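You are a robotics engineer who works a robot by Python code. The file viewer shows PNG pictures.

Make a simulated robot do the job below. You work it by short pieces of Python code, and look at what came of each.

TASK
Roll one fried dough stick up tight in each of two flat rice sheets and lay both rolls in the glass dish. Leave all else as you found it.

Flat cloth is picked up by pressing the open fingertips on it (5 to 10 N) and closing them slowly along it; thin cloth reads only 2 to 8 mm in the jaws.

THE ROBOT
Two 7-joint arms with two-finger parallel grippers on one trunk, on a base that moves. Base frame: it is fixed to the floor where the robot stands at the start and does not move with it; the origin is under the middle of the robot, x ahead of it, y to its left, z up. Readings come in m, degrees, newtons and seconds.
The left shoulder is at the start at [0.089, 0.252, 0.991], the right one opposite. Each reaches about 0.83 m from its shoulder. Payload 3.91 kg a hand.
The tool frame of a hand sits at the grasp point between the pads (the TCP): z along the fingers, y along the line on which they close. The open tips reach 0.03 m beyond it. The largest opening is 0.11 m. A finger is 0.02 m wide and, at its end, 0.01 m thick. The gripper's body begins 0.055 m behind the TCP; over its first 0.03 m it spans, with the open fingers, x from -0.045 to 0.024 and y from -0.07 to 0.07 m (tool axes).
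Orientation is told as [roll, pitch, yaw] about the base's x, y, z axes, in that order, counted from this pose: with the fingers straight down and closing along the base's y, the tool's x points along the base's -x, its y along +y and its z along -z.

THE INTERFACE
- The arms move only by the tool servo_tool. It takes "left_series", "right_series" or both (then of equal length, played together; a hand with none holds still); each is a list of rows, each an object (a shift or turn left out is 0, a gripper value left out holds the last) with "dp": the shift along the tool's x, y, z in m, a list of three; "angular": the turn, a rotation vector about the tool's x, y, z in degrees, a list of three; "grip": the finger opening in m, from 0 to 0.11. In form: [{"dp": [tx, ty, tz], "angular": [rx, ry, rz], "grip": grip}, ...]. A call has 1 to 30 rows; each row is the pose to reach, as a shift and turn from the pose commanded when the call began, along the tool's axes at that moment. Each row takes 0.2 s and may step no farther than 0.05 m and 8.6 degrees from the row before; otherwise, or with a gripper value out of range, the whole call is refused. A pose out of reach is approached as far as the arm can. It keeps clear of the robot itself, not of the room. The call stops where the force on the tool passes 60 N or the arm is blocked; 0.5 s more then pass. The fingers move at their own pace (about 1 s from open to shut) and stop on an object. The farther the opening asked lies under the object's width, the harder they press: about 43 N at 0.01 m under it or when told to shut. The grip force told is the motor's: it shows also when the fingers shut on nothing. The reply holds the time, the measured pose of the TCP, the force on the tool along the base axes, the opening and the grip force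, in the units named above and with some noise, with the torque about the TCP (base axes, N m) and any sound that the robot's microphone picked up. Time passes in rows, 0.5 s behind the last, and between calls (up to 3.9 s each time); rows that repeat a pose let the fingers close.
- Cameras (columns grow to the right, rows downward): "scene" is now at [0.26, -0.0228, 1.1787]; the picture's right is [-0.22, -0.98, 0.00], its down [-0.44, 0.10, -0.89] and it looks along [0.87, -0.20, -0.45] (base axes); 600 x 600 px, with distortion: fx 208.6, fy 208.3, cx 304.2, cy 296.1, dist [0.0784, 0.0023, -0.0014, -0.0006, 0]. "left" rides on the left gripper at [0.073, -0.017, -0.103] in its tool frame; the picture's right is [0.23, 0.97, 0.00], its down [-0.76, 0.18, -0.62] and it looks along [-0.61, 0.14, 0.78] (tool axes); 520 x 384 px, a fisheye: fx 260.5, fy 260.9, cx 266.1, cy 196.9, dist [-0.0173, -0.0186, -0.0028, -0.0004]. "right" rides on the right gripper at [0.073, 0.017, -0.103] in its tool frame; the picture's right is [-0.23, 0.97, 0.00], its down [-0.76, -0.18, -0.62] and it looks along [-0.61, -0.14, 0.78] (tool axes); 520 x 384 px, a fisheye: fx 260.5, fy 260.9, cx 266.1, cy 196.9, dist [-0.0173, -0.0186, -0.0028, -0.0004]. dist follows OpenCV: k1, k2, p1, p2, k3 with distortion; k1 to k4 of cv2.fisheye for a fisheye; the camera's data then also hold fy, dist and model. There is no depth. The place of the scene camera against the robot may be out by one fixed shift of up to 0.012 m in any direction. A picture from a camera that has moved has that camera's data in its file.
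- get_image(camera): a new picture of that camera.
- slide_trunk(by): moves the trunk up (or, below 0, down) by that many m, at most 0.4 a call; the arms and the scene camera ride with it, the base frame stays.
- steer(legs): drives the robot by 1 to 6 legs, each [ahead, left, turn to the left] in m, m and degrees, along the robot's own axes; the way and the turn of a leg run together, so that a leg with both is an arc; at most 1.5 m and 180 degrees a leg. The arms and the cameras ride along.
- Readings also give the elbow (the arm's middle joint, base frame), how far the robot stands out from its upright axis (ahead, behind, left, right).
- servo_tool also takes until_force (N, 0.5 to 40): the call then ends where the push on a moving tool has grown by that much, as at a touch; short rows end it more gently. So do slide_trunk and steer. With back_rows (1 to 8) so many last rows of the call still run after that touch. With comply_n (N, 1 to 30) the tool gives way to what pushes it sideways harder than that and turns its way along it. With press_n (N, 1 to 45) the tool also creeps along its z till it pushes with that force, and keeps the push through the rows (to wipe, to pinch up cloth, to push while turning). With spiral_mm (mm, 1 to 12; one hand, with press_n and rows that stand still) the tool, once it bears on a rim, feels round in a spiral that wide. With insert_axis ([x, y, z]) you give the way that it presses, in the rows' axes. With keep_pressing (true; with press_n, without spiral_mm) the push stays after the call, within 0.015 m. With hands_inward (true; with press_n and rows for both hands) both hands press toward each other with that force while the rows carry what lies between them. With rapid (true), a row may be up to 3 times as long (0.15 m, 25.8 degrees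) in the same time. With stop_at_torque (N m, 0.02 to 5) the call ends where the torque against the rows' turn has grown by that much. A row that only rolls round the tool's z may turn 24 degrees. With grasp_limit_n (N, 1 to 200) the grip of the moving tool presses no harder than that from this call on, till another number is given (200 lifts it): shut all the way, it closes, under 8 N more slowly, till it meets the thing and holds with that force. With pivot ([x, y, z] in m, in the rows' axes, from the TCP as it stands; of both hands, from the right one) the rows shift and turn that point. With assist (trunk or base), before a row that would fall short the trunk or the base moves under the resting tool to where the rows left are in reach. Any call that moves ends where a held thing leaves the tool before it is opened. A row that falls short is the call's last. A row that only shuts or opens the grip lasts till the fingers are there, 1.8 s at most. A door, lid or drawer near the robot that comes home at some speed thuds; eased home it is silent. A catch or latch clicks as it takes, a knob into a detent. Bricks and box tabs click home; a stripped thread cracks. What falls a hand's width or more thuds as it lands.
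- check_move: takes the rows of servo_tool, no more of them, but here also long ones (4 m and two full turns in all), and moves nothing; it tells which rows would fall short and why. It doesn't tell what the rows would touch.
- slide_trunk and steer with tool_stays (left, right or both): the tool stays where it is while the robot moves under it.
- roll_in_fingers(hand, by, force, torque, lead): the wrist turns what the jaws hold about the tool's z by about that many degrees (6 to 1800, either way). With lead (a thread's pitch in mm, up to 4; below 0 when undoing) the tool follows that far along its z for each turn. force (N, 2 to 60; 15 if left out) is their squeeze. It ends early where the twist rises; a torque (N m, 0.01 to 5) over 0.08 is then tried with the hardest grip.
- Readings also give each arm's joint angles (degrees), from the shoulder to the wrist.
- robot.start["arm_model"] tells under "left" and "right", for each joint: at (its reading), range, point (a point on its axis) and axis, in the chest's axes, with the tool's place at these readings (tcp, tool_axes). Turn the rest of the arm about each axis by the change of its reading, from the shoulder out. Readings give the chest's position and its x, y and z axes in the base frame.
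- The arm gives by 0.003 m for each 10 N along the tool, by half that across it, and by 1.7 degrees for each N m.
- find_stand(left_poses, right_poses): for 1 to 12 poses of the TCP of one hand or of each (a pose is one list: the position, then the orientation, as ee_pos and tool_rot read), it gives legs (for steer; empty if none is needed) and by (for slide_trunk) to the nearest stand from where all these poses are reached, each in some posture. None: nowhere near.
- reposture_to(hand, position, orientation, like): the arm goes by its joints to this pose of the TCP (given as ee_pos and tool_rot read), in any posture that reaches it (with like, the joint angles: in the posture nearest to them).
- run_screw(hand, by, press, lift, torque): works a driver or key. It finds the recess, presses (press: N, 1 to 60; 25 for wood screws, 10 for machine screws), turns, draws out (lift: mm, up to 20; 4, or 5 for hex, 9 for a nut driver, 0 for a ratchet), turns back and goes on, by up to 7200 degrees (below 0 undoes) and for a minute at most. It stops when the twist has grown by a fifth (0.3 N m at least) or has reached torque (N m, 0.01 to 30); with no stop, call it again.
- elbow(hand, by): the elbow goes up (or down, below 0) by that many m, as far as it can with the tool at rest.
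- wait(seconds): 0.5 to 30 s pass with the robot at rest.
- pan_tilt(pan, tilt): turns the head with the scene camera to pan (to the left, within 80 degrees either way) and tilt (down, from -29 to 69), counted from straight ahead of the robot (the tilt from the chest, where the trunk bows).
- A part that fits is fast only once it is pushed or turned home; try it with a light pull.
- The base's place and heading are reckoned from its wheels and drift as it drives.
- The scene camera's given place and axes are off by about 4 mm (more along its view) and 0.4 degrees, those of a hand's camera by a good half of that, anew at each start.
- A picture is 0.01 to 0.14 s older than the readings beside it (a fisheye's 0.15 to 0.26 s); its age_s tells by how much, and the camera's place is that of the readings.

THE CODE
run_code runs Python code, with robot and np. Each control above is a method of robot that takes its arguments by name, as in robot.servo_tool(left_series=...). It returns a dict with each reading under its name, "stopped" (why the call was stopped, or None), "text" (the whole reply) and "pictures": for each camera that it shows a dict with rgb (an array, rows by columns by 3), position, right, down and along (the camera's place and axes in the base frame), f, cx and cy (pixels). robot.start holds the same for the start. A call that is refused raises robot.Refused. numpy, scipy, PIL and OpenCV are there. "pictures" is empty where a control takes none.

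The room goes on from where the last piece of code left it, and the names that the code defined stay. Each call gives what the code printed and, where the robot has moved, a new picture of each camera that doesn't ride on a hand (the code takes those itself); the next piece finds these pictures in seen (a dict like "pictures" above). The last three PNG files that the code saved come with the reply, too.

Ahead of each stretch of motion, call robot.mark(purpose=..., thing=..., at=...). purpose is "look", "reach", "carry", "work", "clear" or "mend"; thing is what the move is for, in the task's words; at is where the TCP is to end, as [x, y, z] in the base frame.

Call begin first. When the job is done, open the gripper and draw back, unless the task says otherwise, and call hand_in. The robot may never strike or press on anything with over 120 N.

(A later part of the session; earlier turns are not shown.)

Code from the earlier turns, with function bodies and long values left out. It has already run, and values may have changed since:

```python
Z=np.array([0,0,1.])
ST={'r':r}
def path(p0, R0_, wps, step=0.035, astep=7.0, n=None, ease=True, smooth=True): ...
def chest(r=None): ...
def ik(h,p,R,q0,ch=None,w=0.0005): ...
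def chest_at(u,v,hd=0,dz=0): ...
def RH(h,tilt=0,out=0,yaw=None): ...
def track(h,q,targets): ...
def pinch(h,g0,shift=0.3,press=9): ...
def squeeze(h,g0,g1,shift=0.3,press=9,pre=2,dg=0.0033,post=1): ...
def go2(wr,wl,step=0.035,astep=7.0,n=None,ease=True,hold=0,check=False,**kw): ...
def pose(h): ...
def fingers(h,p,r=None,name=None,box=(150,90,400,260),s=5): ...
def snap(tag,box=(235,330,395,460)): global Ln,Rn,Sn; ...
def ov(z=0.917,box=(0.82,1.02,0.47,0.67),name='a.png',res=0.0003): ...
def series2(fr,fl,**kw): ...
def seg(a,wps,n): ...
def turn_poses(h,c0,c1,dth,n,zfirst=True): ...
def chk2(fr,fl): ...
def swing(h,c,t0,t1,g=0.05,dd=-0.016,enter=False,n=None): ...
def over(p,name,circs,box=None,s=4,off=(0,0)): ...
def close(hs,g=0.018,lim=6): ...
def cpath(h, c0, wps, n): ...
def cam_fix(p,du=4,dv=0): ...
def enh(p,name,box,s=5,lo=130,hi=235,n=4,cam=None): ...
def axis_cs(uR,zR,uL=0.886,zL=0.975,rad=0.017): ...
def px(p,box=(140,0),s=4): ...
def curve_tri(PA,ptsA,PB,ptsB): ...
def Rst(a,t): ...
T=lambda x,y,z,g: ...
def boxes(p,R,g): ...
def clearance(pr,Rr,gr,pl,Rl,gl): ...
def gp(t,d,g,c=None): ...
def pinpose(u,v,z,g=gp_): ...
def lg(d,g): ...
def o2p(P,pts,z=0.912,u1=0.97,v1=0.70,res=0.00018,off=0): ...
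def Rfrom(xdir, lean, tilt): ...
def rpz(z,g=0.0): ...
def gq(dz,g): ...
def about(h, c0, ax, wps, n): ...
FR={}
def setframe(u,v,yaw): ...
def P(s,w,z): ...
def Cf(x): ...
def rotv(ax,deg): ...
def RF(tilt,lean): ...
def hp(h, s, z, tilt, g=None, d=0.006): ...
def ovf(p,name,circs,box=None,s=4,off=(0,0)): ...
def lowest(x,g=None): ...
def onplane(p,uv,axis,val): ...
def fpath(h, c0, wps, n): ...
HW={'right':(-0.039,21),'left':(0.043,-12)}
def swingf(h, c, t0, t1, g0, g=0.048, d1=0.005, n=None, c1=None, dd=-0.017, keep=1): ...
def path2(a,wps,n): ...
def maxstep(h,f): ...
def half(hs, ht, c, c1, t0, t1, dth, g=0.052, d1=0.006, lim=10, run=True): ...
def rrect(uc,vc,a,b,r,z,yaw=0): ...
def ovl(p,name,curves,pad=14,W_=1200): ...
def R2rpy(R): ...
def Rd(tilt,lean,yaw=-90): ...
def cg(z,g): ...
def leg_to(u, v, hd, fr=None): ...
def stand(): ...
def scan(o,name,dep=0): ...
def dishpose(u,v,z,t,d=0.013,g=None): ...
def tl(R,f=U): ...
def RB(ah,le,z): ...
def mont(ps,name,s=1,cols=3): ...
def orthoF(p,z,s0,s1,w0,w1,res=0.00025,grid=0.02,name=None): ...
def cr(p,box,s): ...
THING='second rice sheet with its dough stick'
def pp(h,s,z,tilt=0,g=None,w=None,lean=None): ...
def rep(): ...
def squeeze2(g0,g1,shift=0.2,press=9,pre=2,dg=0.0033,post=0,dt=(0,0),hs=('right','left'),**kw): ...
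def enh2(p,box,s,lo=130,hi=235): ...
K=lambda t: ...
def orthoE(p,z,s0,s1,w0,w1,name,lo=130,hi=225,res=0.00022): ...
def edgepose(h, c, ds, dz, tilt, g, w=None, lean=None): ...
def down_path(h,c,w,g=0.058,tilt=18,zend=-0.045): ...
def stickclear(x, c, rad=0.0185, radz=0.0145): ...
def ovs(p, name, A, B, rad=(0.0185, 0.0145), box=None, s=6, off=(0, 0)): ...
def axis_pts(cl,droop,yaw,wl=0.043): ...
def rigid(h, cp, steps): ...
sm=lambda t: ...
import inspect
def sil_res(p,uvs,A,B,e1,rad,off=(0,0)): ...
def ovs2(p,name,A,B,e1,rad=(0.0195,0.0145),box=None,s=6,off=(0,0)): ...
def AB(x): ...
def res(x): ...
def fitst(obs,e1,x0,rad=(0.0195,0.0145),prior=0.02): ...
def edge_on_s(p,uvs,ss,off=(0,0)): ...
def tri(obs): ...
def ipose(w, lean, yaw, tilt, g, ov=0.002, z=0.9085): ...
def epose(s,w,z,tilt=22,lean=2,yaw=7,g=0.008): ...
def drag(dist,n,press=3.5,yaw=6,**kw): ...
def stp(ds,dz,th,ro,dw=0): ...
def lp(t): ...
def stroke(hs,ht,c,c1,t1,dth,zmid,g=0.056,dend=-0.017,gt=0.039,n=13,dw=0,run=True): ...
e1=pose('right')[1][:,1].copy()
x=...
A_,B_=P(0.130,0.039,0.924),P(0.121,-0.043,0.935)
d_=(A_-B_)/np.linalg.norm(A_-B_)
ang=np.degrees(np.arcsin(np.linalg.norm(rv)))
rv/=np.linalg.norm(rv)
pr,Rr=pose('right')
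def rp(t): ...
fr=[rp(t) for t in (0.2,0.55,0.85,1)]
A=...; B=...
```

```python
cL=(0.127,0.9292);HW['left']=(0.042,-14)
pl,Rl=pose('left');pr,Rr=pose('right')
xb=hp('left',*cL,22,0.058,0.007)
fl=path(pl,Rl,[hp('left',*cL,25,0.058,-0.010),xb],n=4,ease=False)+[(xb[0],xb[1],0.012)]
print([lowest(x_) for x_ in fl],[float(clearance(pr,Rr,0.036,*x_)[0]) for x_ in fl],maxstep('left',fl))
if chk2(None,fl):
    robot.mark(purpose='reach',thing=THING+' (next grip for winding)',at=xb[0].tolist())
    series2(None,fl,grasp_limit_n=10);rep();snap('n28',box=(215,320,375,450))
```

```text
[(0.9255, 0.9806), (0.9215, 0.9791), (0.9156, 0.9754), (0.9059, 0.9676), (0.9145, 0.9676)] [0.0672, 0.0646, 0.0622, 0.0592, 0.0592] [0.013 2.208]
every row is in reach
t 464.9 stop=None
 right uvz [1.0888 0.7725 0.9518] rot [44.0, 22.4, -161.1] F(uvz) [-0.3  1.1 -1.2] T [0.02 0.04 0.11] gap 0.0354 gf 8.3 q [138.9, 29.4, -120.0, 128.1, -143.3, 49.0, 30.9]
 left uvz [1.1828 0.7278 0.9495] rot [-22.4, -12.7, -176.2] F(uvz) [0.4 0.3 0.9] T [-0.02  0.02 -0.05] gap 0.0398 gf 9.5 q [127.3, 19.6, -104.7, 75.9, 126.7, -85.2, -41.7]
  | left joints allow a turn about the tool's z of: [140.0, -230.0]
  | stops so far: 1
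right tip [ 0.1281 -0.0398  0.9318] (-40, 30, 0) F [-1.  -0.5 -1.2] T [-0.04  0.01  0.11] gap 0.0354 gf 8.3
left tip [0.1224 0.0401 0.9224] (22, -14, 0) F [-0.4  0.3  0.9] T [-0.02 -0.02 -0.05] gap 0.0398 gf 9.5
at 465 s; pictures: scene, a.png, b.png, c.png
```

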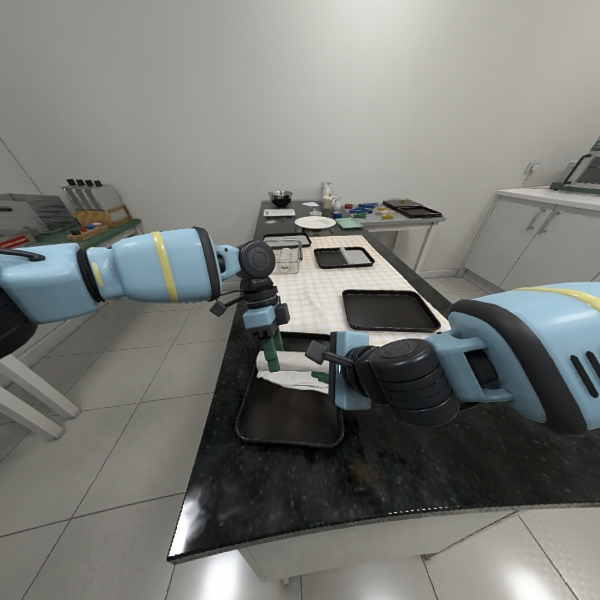

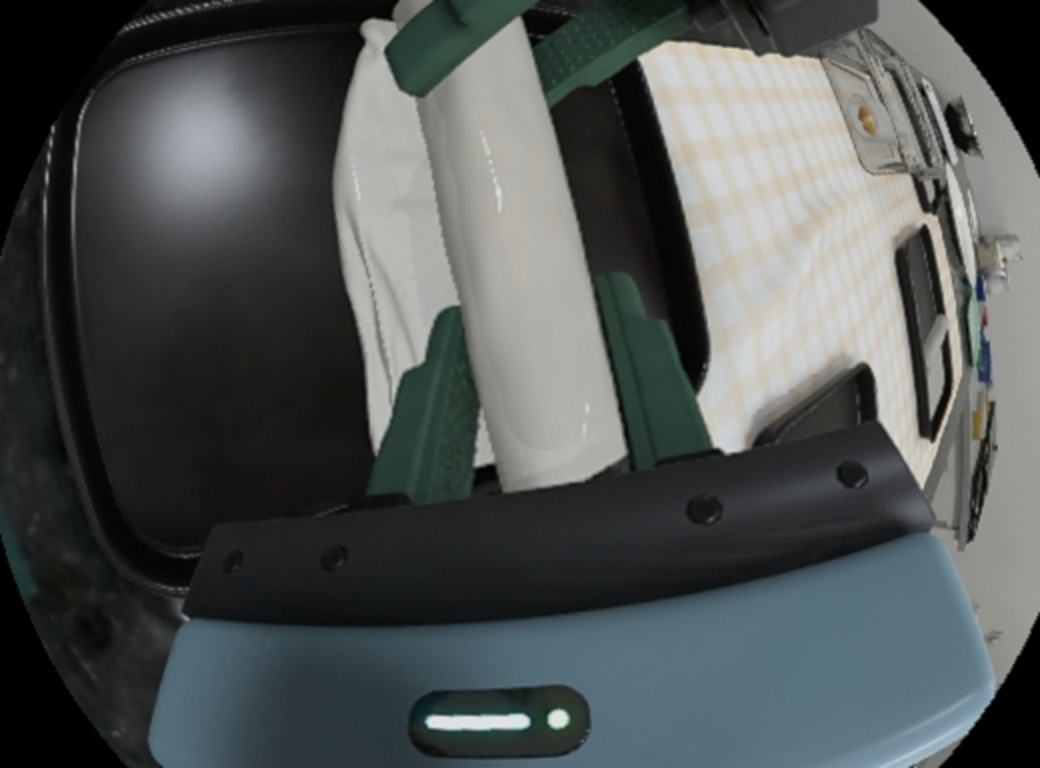

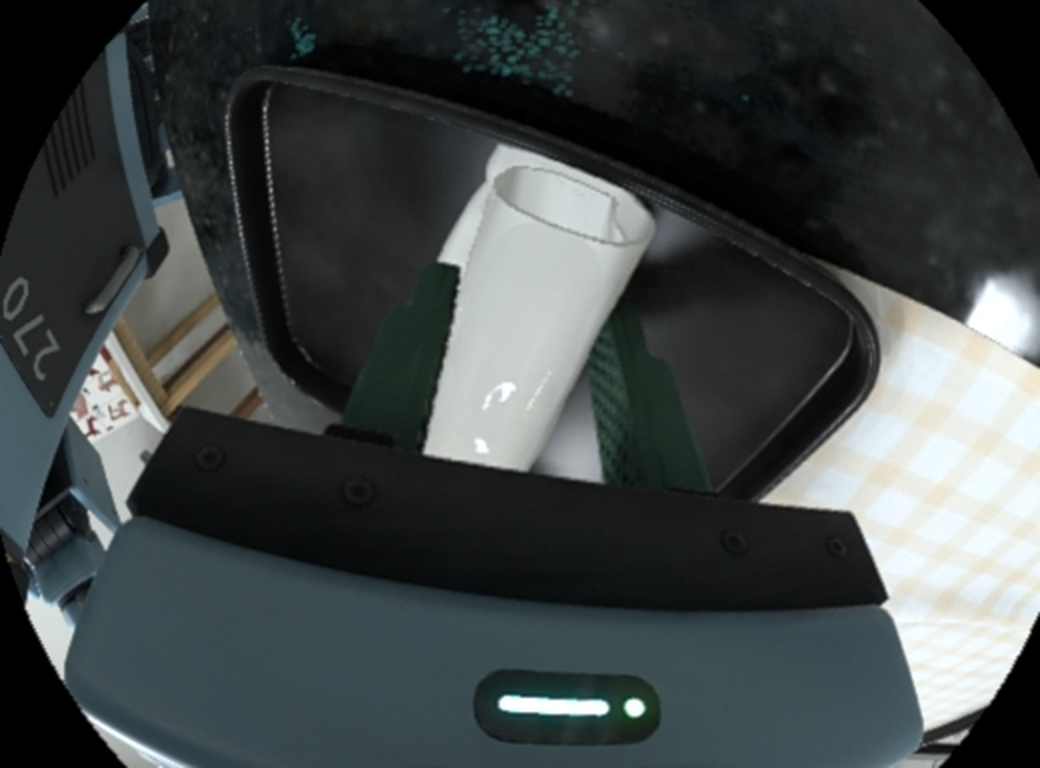

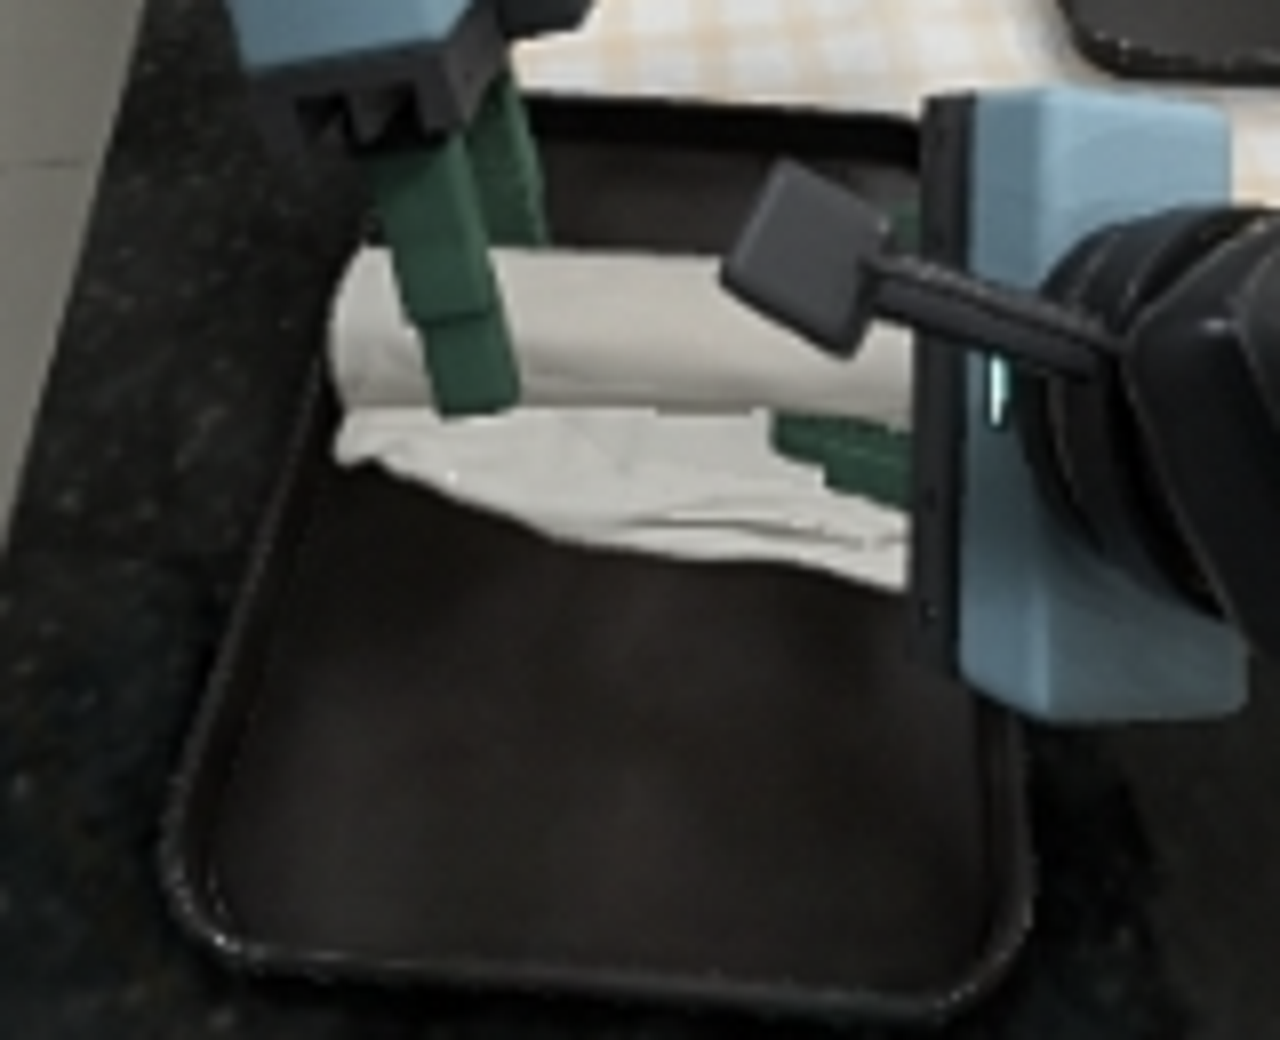

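```python
def swing(hs,c,t1,lift=(0,0),g=0.058,dend=-0.018,n=11,run=True):
    ht='left' if hs=='right' else 'right'
    ps,Rs=pose(hs);pt,Rt=pose(ht);up=Rs[:,1];t0=tl(Rs,FR['f'])[0];g0=ST['r'][hs+'_finger_gap'];gt=ST['r'][ht+'_finger_gap']
    ts=np.linspace(t0+4,t1,n-2);u=np.linspace(0,1,n-2);ds=np.interp(u,[0,0.15,0.8,1],[-0.018,-0.023,-0.023,dend])
    fs=[(ps+up*0.0045,Rs,min(g,g0+0.014)),(ps+up*max(0.004,(g-g0)/2-0.008)-0.012*Rs[:,2],Rs,g)]+[hp(hs,*c,t,g,d_) for t,d_ in zip(ts,ds)]
    sh=FR['f']*lift[0]+Z*lift[1]
    ft=[(pt+sh*sm(max(0,(i-1)/(n-3))),Rt) for i in range(n)] if any(lift) else None
    fq=ft or [(pt,Rt)]*n
    cl=[float((clearance(*a_,b_[0],b_[1],gt) if hs=='right' else clearance(b_[0],b_[1],gt,*a_))[0]) for a_,b_ in zip(fs,fq)]
    lo=[lowest(x_) for x_ in fs];print('clear',min(cl),'low',min(x_[0] for x_ in lo),min(x_[1] for x_ in lo),maxstep(hs,fs))
    fr,fl=(fs,ft) if hs=='right' else (ft,fs)
    ok=chk2(fr,fl) and min(cl)>0.006 and min(x_[0] for x_ in lo)>0.904 and min(x_[1] for x_ in lo)>0.92 and maxstep(hs,fs)[1]<8.55
    if ok and run:
        robot.mark(purpose='reach',thing=THING+' (next grip for winding)',at=fs[-1][0].tolist())
        series2(fr,fl);rep()
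    return ok
if swing('right',(0.122,0.936),24,lift=(0,0.004),n=12):
    snap('n29',box=(215,320,375,450))
    e1=pose('left')[1][:,1].copy();A,B=AB([0.127,0.9332,0.122,0.936]);ovs2(Rn,'a.png',A,B,e1,rad=(0.021,0.017),box=(180,0,340,250),s=4)
```

```text
clear 0.0381 low 0.9086 0.9292 [0.017 9.546]
every row is in reach
at 465 s; pictures: scene
```

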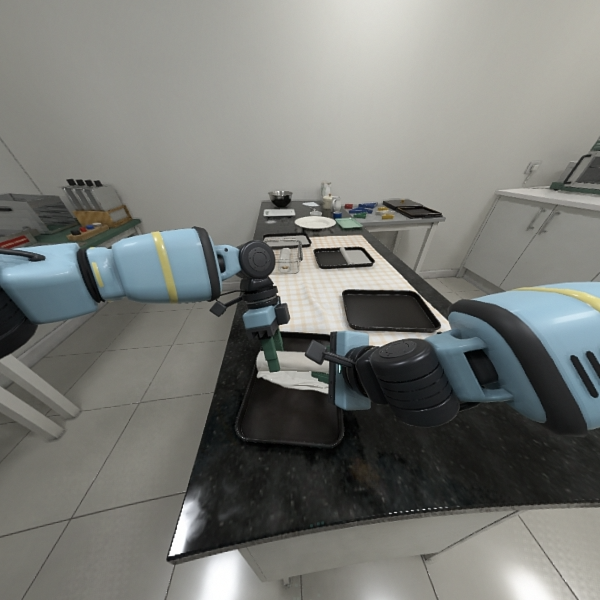

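```python
src=inspect.getsource(swing).replace("    sh=FR['f']*lift[0]","    fs[1]=(fs[1][0],Slerp([0,1],Rot.from_matrix([Rs,RF(t0,HW[hs][1])]))(0.5).as_matrix(),g)\n    sh=FR['f']*lift[0]")
exec(src)
if swing('right',(0.122,0.936),24,lift=(0,0.004),n=12):
    snap('n29',box=(215,320,375,450))
    e1=pose('left')[1][:,1].copy();A,B=AB([0.127,0.9332,0.122,0.936]);ovs2(Rn,'a.png',A,B,e1,rad=(0.021,0.017),box=(180,0,340,250),s=4)
```

```text
clear 0.0381 low 0.9086 0.9292 [0.017 6.667]
every row is in reach
t 467.8 stop=None
 right uvz [1.0775 0.7455 0.9773] rot [-25.5, 19.1, 169.9] F(uvz) [-0.2 -0.1 -0.2] T [-0.04 -0.   -0.02] gap 0.0583 gf 0.1 q [130.7, 21.7, -106.1, 79.9, -44.8, 74.9, -31.4]
 left uvz [1.1826 0.7275 0.9545] rot [-22.5, -12.9, -175.6] F(uvz) [-0.4 -0.  -0.5] T [-0.02 -0.01  0.01] gap 0.039 gf 6.2 q [128.1, 19.6, -105.4, 75.9, 127.7, -84.9, -41.7]
  | left joints allow a turn about the tool's z of: [140.0, -230.0]
  | right joints allow a turn about the tool's z of: [230.0, -150.0]
  | stops so far: 1
right tip [ 0.1288 -0.0487  0.9517] (24, 21, 0) F [ 0.1 -0.2 -0.2] T [ 0.01 -0.04 -0.02] gap 0.0583 gf 0.1
left tip [0.1227 0.0397 0.9275] (22, -14, 0) F [ 0.1 -0.4 -0.5] T [ 0.01 -0.02  0.01] gap 0.039 gf 6.2
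at 468 s; pictures: scene, b.png, c.png, a.png
```

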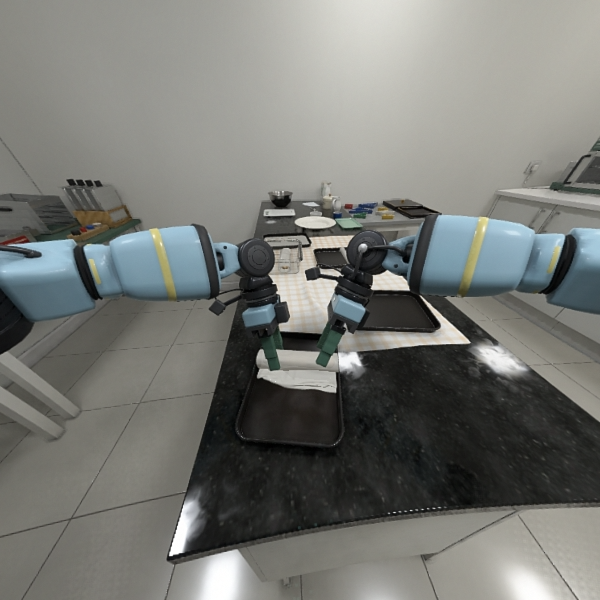

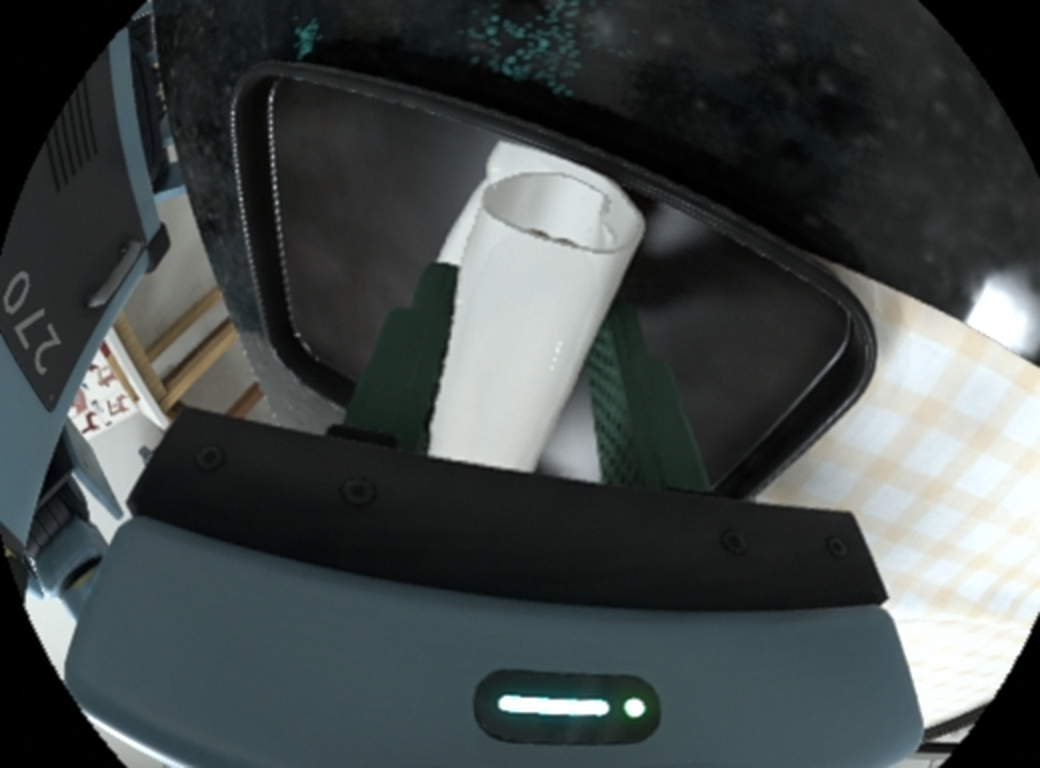

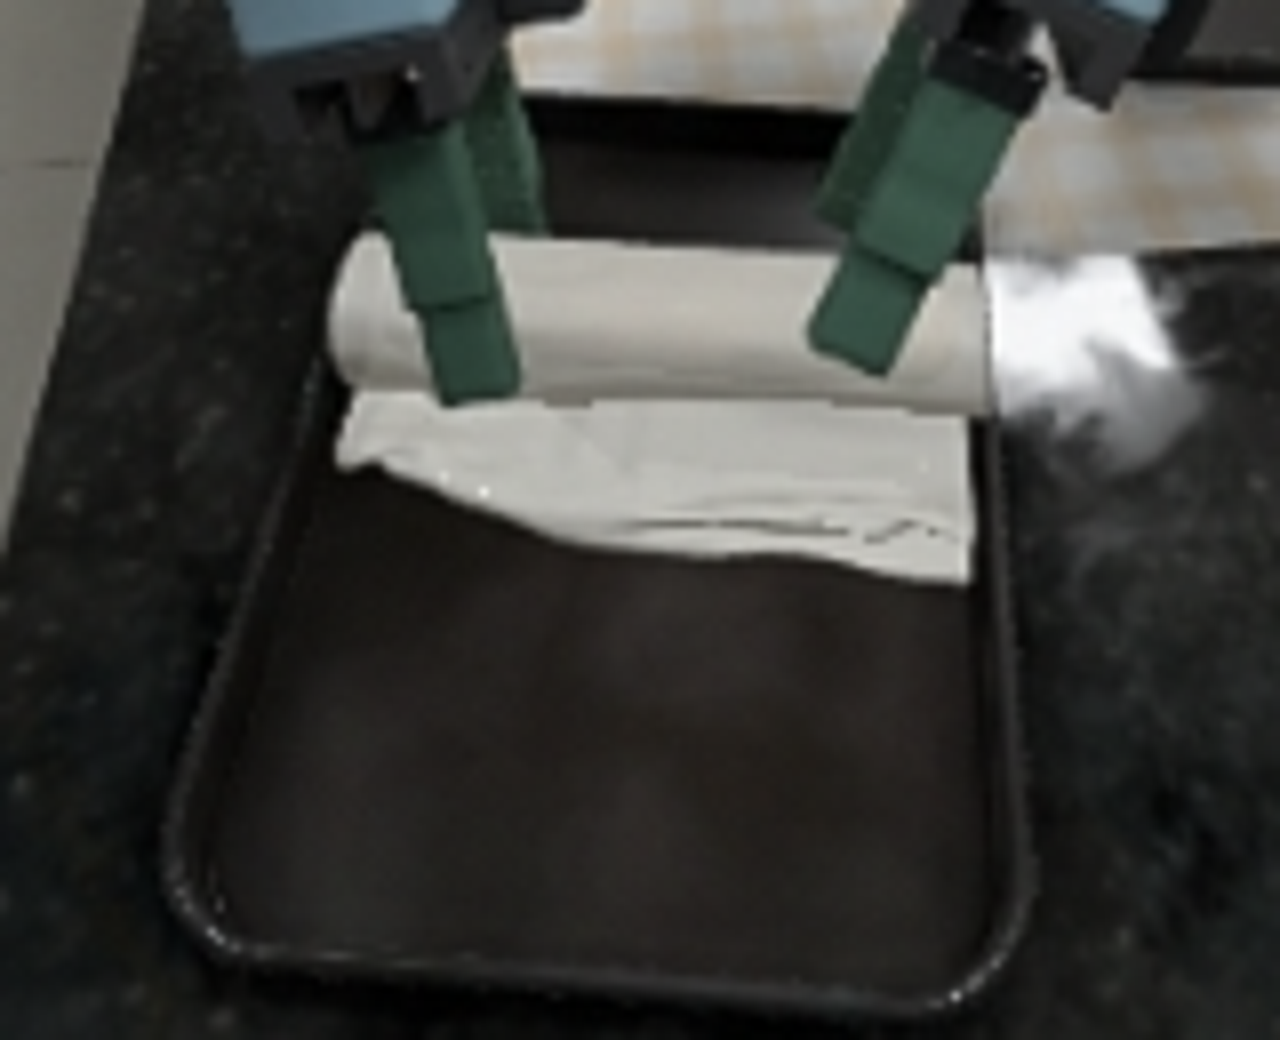

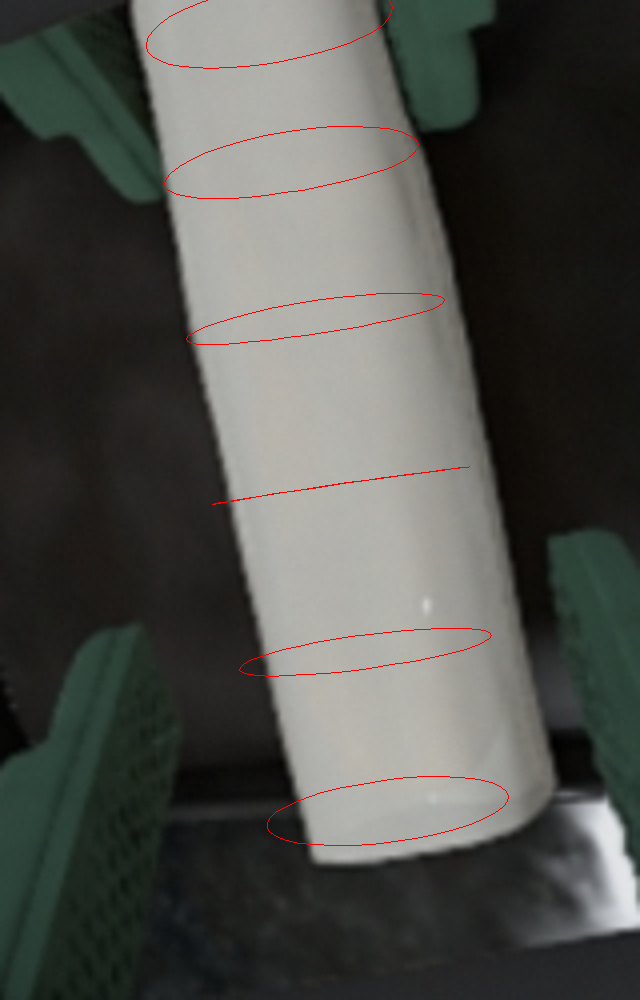

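```python
def goin(h,c,t,g=0.056,d=0.008,lim=10):
    p_,R_=pose(h);xb=hp(h,*c,t,g,d)
    f=path(p_,R_,[hp(h,*c,t,g,-0.008),xb],n=4,ease=False)+[(xb[0],xb[1],0.012)]
    lo=min(lowest(x_) for x_ in f);print('low',lo)
    if lo[0]>0.904:
        robot.mark(purpose='reach',thing=THING+' (next grip for winding)',at=xb[0].tolist())
        series2(*((f,None) if h=='right' else (None,f)),grasp_limit_n=lim);rep();return True
def both(cr,cl,c1,dth,zmid,n=10,run=True):
    f={}
    for h,c in (('right',cr),('left',cl)):
        f[h]=fpath(h,c,[((c[0]*2+c1[0])/3,(c[1]+2*zmid)/3,dth*0.27,0),((c[0]+c1[0])/2,zmid,dth*0.5,0),((c[0]+2*c1[0])/3,(c1[1]+2*zmid)/3,dth*0.73,0),(c1[0],c1[1],dth,0)],n)
    gr,gl=ST['r']['right_finger_gap'],ST['r']['left_finger_gap']
    lo=[lowest(x_,gr) for x_ in f['right']]+[lowest(x_,gl) for x_ in f['left']]
    cl_=min(clearance(*a_[:2],gr,*b_[:2],gl)[0] for a_,b_ in zip(f['right'],f['left']))
    print('clear',cl_,'low',min(x_[0] for x_ in lo),min(x_[1] for x_ in lo),maxstep('left',f['left']))
    ok=chk2(f['right'],f['left']) and cl_>0.006 and min(x_[0] for x_ in lo)>0.905 and min(x_[1] for x_ in lo)>0.92 and maxstep('left',f['left'])[1]<8.55
    if ok and run:
        robot.mark(purpose='work',thing=THING+' (wind it up)',at=f['left'][-1][0].tolist())
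        series2(f['right'],f['left']);rep()
    return ok
if goin('right',(0.125,0.934),24):
    if ST['r']['right_finger_gap']>0.033:
        both((0.125,0.934),(0.126,0.934),(0.124,0.936),-64,0.930)
snap('n30',box=(215,320,375,450))
```

```text
low (0.908, 0.956)
t 470.7 stop=None
 right uvz [1.0873 0.7498 0.9537] rot [-25.4, 19.0, 170.0] F(uvz) [-0.5 -1.7  0.2] T [-0.02  0.02 -0.02] gap 0.039 gf 8.8 q [128.6, 21.0, -106.8, 81.3, -46.7, 71.8, -30.5]
 left uvz [1.1827 0.7278 0.9546] rot [-22.5, -13.0, -175.8] F(uvz) [0.9 0.4 0.3] T [-0.   -0.02 -0.08] gap 0.0392 gf 5.7 q [128.0, 19.6, -105.4, 75.8, 127.7, -85.0, -41.8]
  | right joints allow a turn about the tool's z of: [230.0, -150.0]
  | stops so far: 1
right tip [ 0.1225 -0.0402  0.9281] (24, 21, 0) F [ 1.8 -0.1  0.2] T [-0.02 -0.02 -0.02] gap 0.039 gf 8.8
left tip [0.1224 0.0398 0.9276] (22, -14, 0) F [-0.6  0.8  0.3] T [ 0.02  0.   -0.08] gap 0.0392 gf 5.7
clear 0.0232 low 0.9083 0.9345 [3.000e-03 7.897e+00]
every row is in reach
t 473.2 stop=None
 right uvz [1.0917 0.7746 0.9518] rot [42.2, 16.0, -167.2] F(uvz) [1.3 0.1 0.9] T [ 0.02 -0.01  0.01] gap 0.039 gf 8.6 q [142.7, 22.3, -121.5, 126.9, -136.2, 56.1, 33.8]
 left uvz [1.1887 0.7509 0.9504] rot [43.1, -10.1, 169.3] F(uvz) [-1.4  0.   0. ] T [ 0.04  0.04 -0.04] gap 0.0388 gf 11.7 q [136.6, 33.4, -116.5, 128.6, 44.1, -57.6, 13.4]
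  | left joints allow a turn about the tool's z of: [220.0, -250.0]
  | right joints allow a turn about the tool's z of: [210.0, -240.0]
  | stops so far: 1
right tip [ 0.1267 -0.0415  0.9304] (-40, 21, 0) F [-0.4  1.2  0.9] T [0.01 0.02 0.01] gap 0.039 gf 8.6
left tip [0.1289 0.0404 0.9288] (-42, -14, 0) F [ 0.3 -1.4  0. ] T [-0.05  0.03 -0.04] gap 0.0388 gf 11.7
at 473 s; pictures: scene, a.png, b.png, c.png
```

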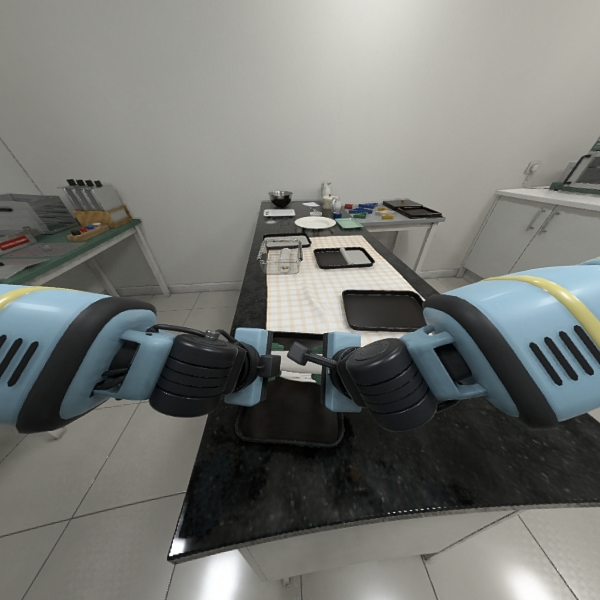

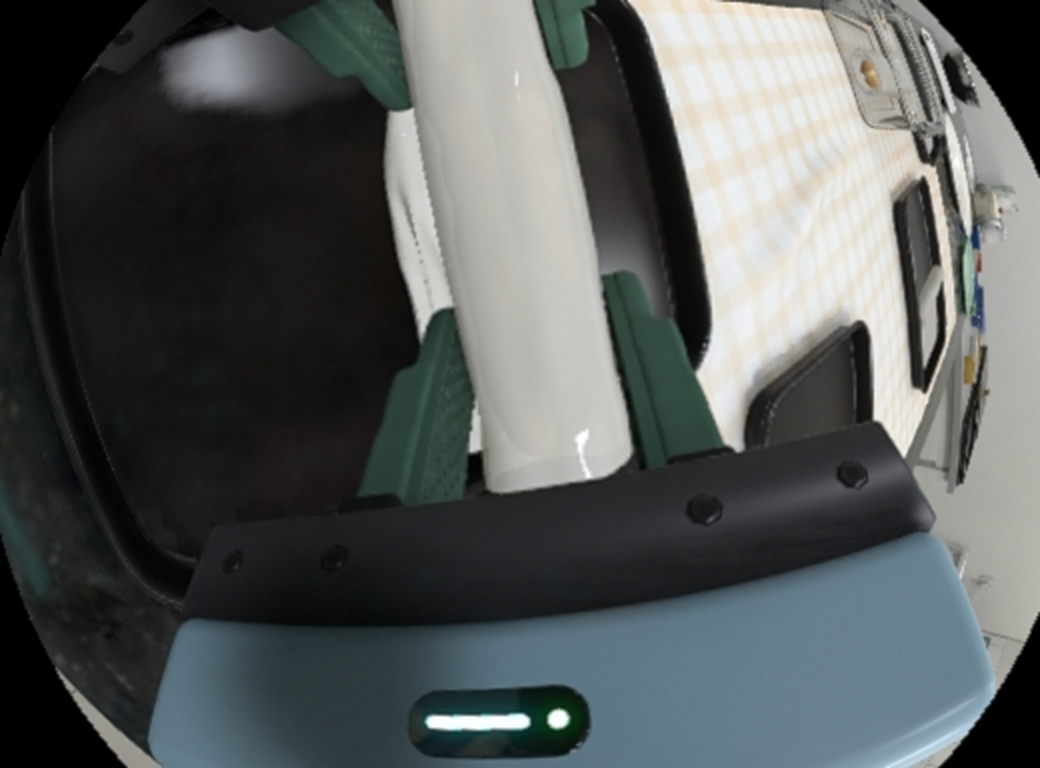

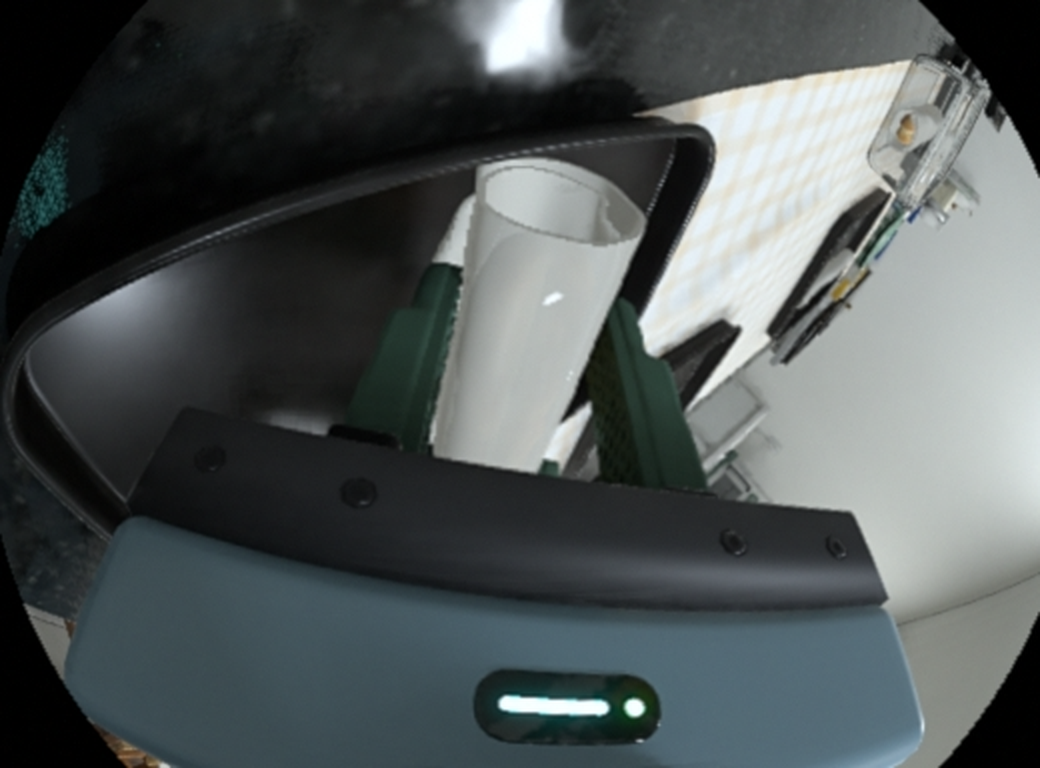

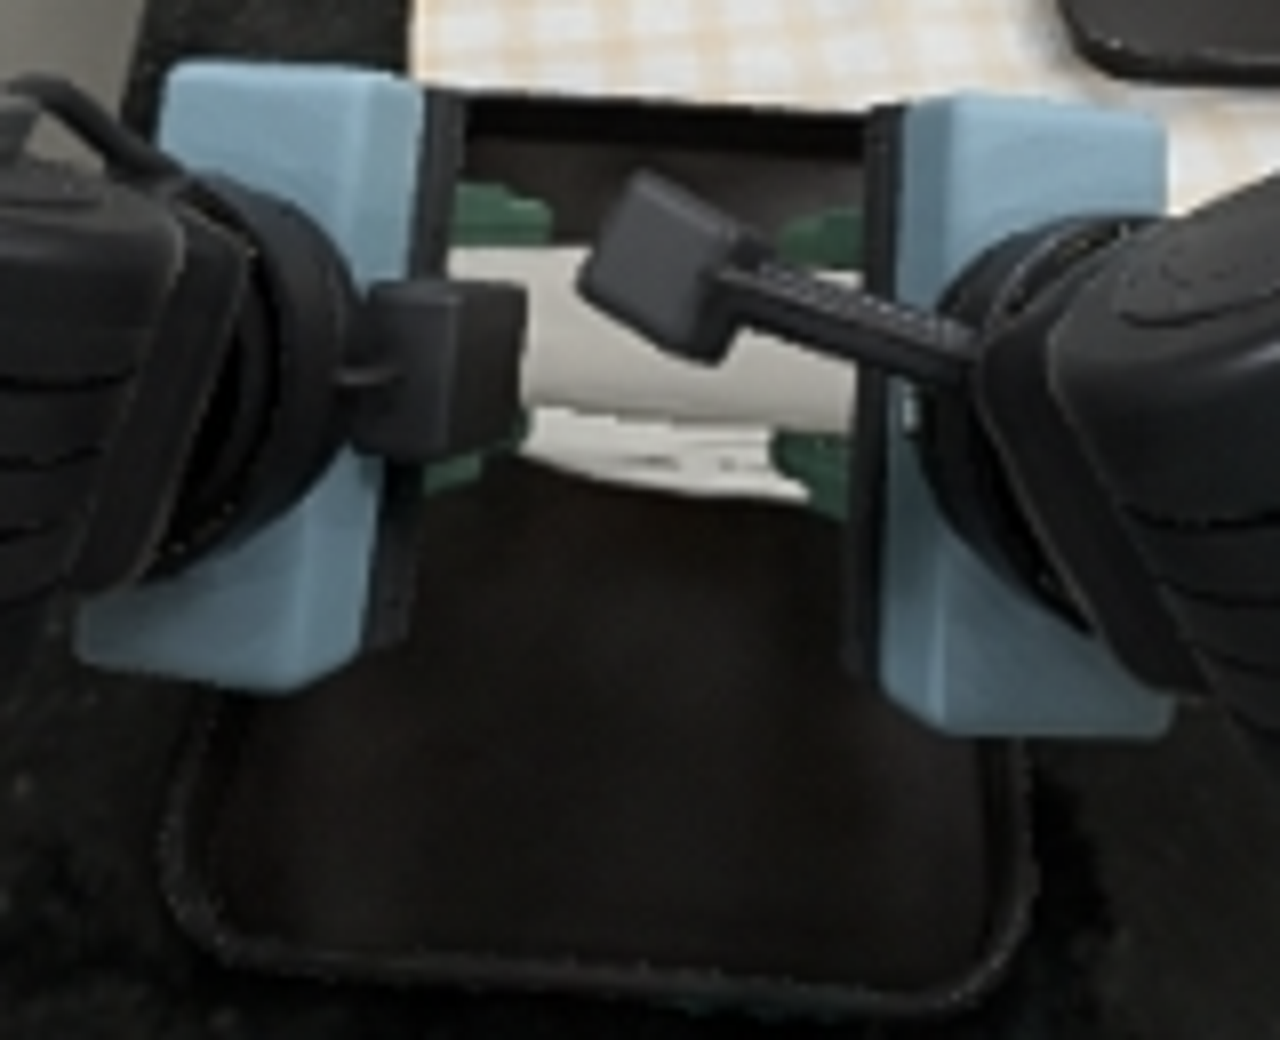

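```python
cY=(0.123,0.935)
if swing('right',cY,30,n=12):
    snap('n31',box=(215,320,375,450))
    e1=pose('left')[1][:,1].copy();A,B=AB([*cY,*cY]);ovs2(Rn,'a.png',A,B,e1,rad=(0.021,0.017),box=(180,0,340,250),s=4)
```

```text
clear 0.0255 low 0.907 0.9363 [0.013 7.333]
every row is in reach
t 476.0 stop=None
 right uvz [1.0758 0.7392 0.9762] rot [-32.1, 18.1, 167.9] F(uvz) [-0.8  0.5 -0.6] T [-0.05  0.02 -0.02] gap 0.0583 gf 0.1 q [127.3, 19.3, -103.7, 72.5, -41.9, 81.6, -32.9]
 left uvz [1.1889 0.7505 0.9507] rot [42.9, -9.9, 169.3] F(uvz) [ 0.3 -0.9 -1.3] T [ 0.05 -0.07  0.  ] gap 0.0388 gf 10.6 q [137.9, 33.1, -117.5, 128.5, 44.5, -57.0, 13.9]
  | right joints allow a turn about the tool's z of: [230.0, -150.0]
  | stops so far: 1
right tip [ 0.1327 -0.0488  0.952 ] (30, 21, 0) F [-0.3 -0.9 -0.6] T [-0.01 -0.05 -0.02] gap 0.0583 gf 0.1
left tip [0.1292 0.0407 0.9291] (-42, -14, -1) F [ 0.8  0.5 -1.3] T [0.06 0.06 0.  ] gap 0.0388 gf 10.6
at 476 s; pictures: scene, b.png, c.png, a.png
```

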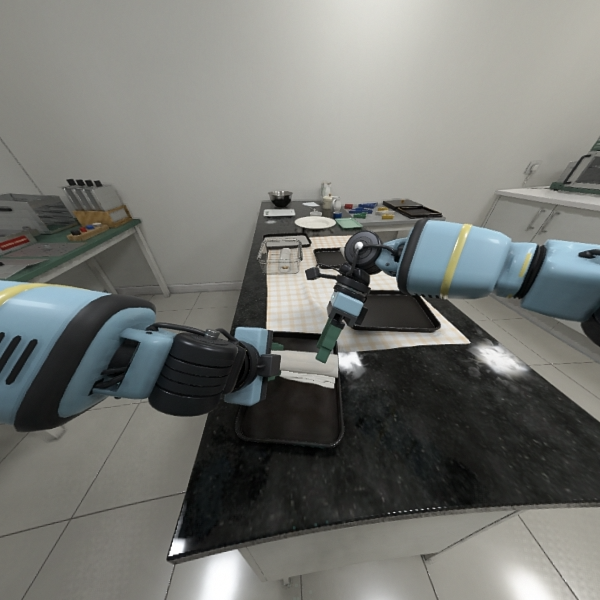

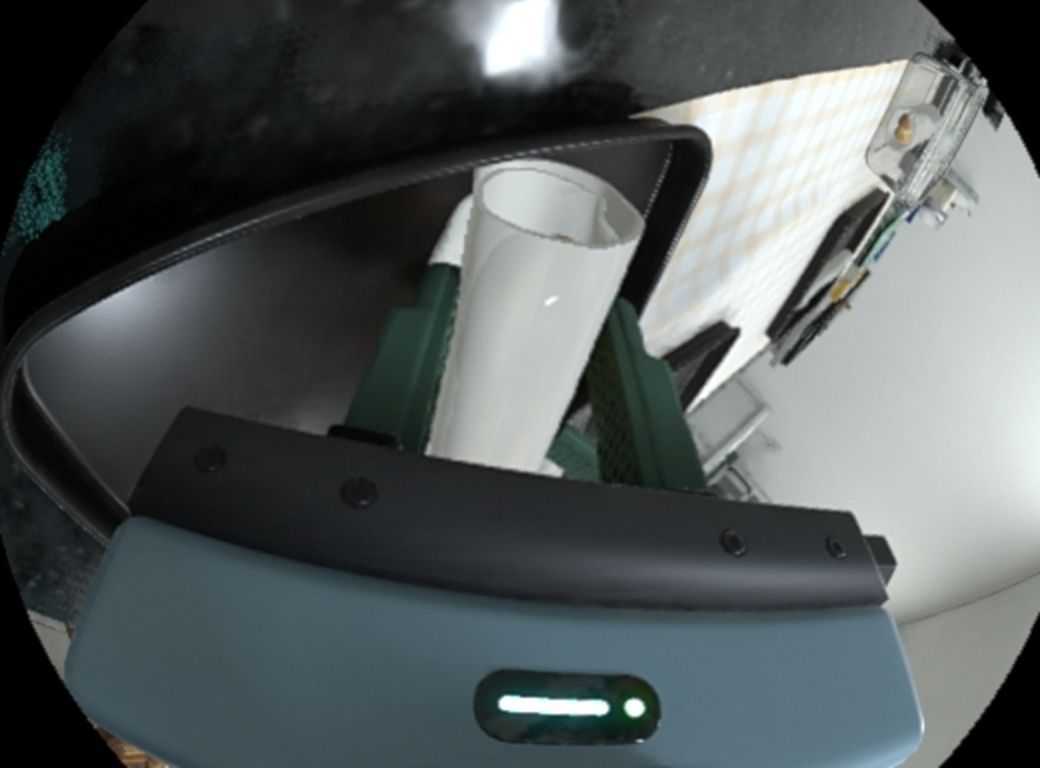

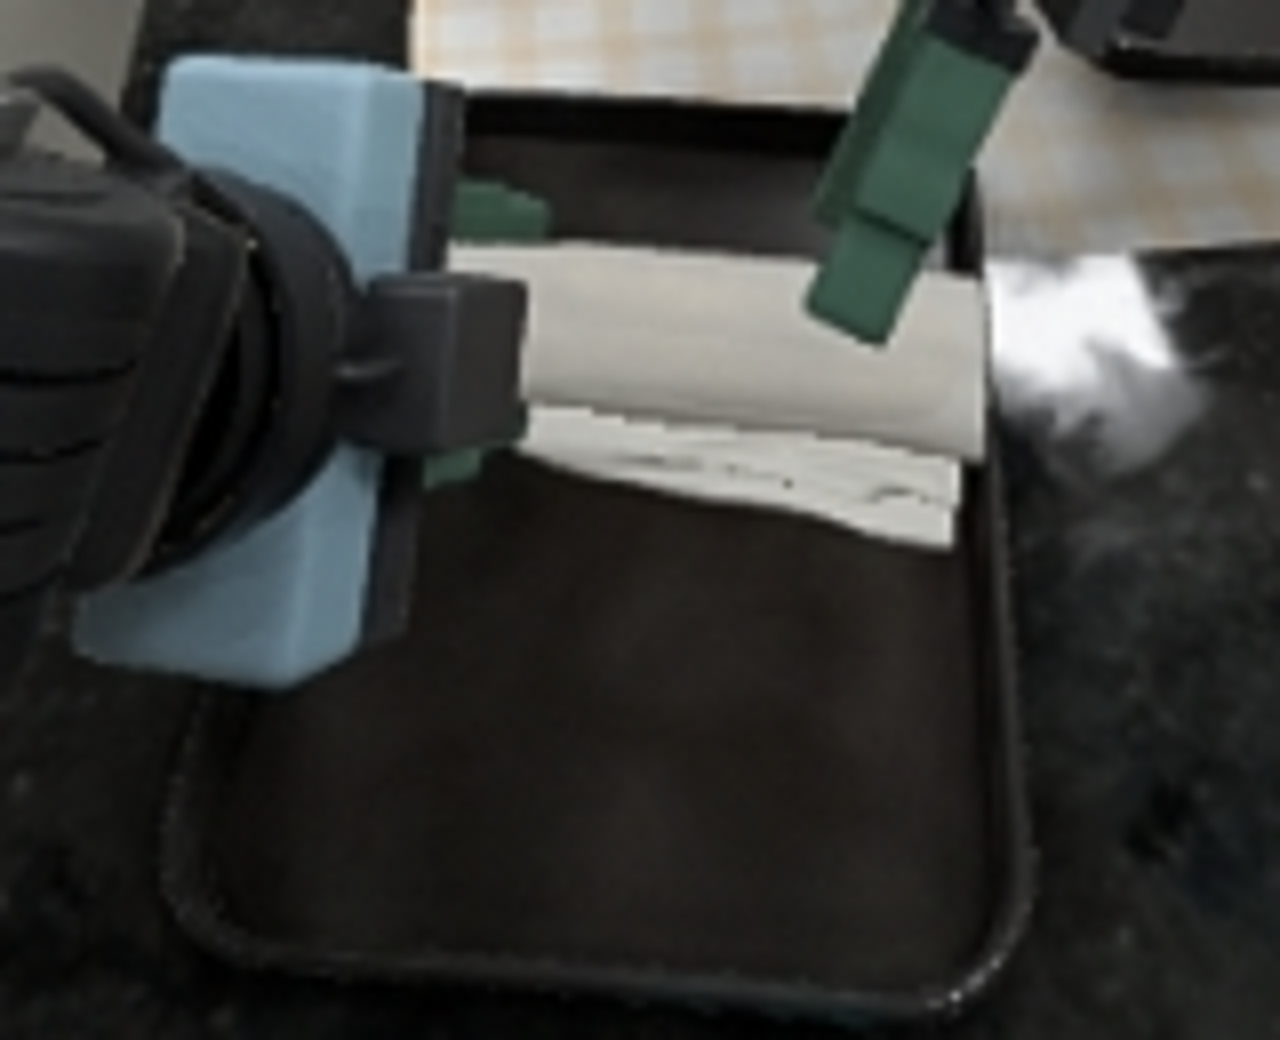

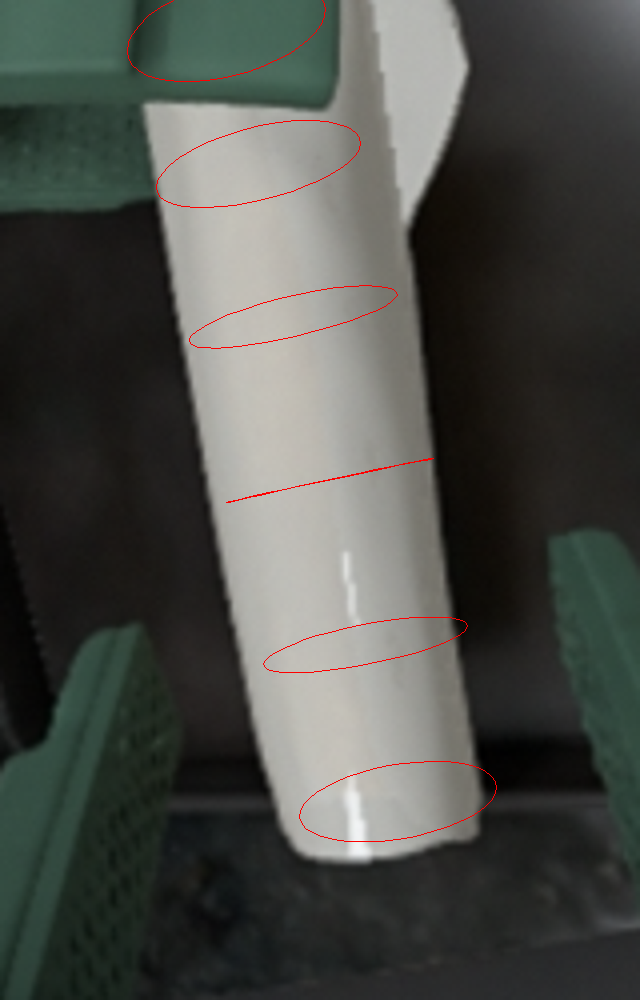

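```python
cR=(0.1205,0.935)
if goin('right',cR,30,g=0.054,d=0.009):
    if ST['r']['right_finger_gap']>0.026 and swing('left',(0.123,0.938),30,lift=(0,0.003),g=0.06,n=12):
        snap('n32',box=(215,320,375,450))
        e1=pose('right')[1][:,2].copy();e1-=FR['a']*(e1@FR['a'])
        A,B=AB([0.123,0.938,0.1205,0.938]);ovs2(Ln,'a.png',A,B,e1,rad=(0.021,0.017),box=(200,50,380,240),s=5)
```

```text
low (0.9056, 0.947)
t 478.9 stop=None
 right uvz [1.0893 0.7536 0.95  ] rot [-31.5, 18.2, 168.3] F(uvz) [-0.1 -0.7  0. ] T [ 0.06 -0.01  0.02] gap 0.0336 gf 9.5 q [125.5, 19.8, -104.5, 77.3, -44.0, 76.7, -31.0]
 left uvz [1.189  0.7505 0.9508] rot [43.0, -9.9, 169.2] F(uvz) [ 0.5 -0.3 -0.8] T [-0.07 -0.01  0.03] gap 0.0388 gf 10.9 q [137.8, 33.1, -117.4, 128.6, 44.4, -57.1, 13.9]
  | right joints allow a turn about the tool's z of: [230.0, -150.0]
  | stops so far: 1
right tip [ 0.1157 -0.0391  0.9257] (30, 21, 0) F [0.7 0.1 0. ] T [-0.    0.06  0.02] gap 0.0336 gf 9.5
left tip [0.1293 0.0408 0.9292] (-42, -14, -1) F [ 0.2  0.6 -0.8] T [ 0.03 -0.07  0.03] gap 0.0388 gf 10.9
clear 0.0179 low 0.906 0.9423 [0.017 7.556]
every row is in reach
t 481.8 stop=None
 right uvz [1.0874 0.7536 0.953 ] rot [-31.5, 18.2, 168.3] F(uvz) [-0.1  0.2 -0.3] T [-0.04  0.04  0.02] gap 0.0277 gf 8.1 q [125.4, 19.9, -104.4, 76.9, -44.0, 77.0, -31.3]
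 left uvz [1.1865 0.713  0.9783] rot [-31.1, -12.5, -173.8] F(uvz) [-1.   1.   0.1] T [ 0.02 -0.    0.  ] gap 0.0597 gf 0.0 q [128.0, 15.2, -106.1, 63.4, 135.4, -95.5, -46.2]
  | left joints allow a turn about the tool's z of: [130.0, -230.0]
  | right joints allow a turn about the tool's z of: [230.0, -150.0]
  | stops so far: 1
right tip [ 0.1161 -0.0409  0.9287] (30, 21, 0) F [-0.2 -0.1 -0.3] T [-0.03 -0.05  0.02] gap 0.0277 gf 8.1
left tip [0.1322 0.0466 0.9532] (30, -14, 0) F [-0.8 -1.2  0.1] T [-0.    0.02  0.  ] gap 0.0597 gf 0.0
at 482 s; pictures: scene, b.png, c.png, a.png
```

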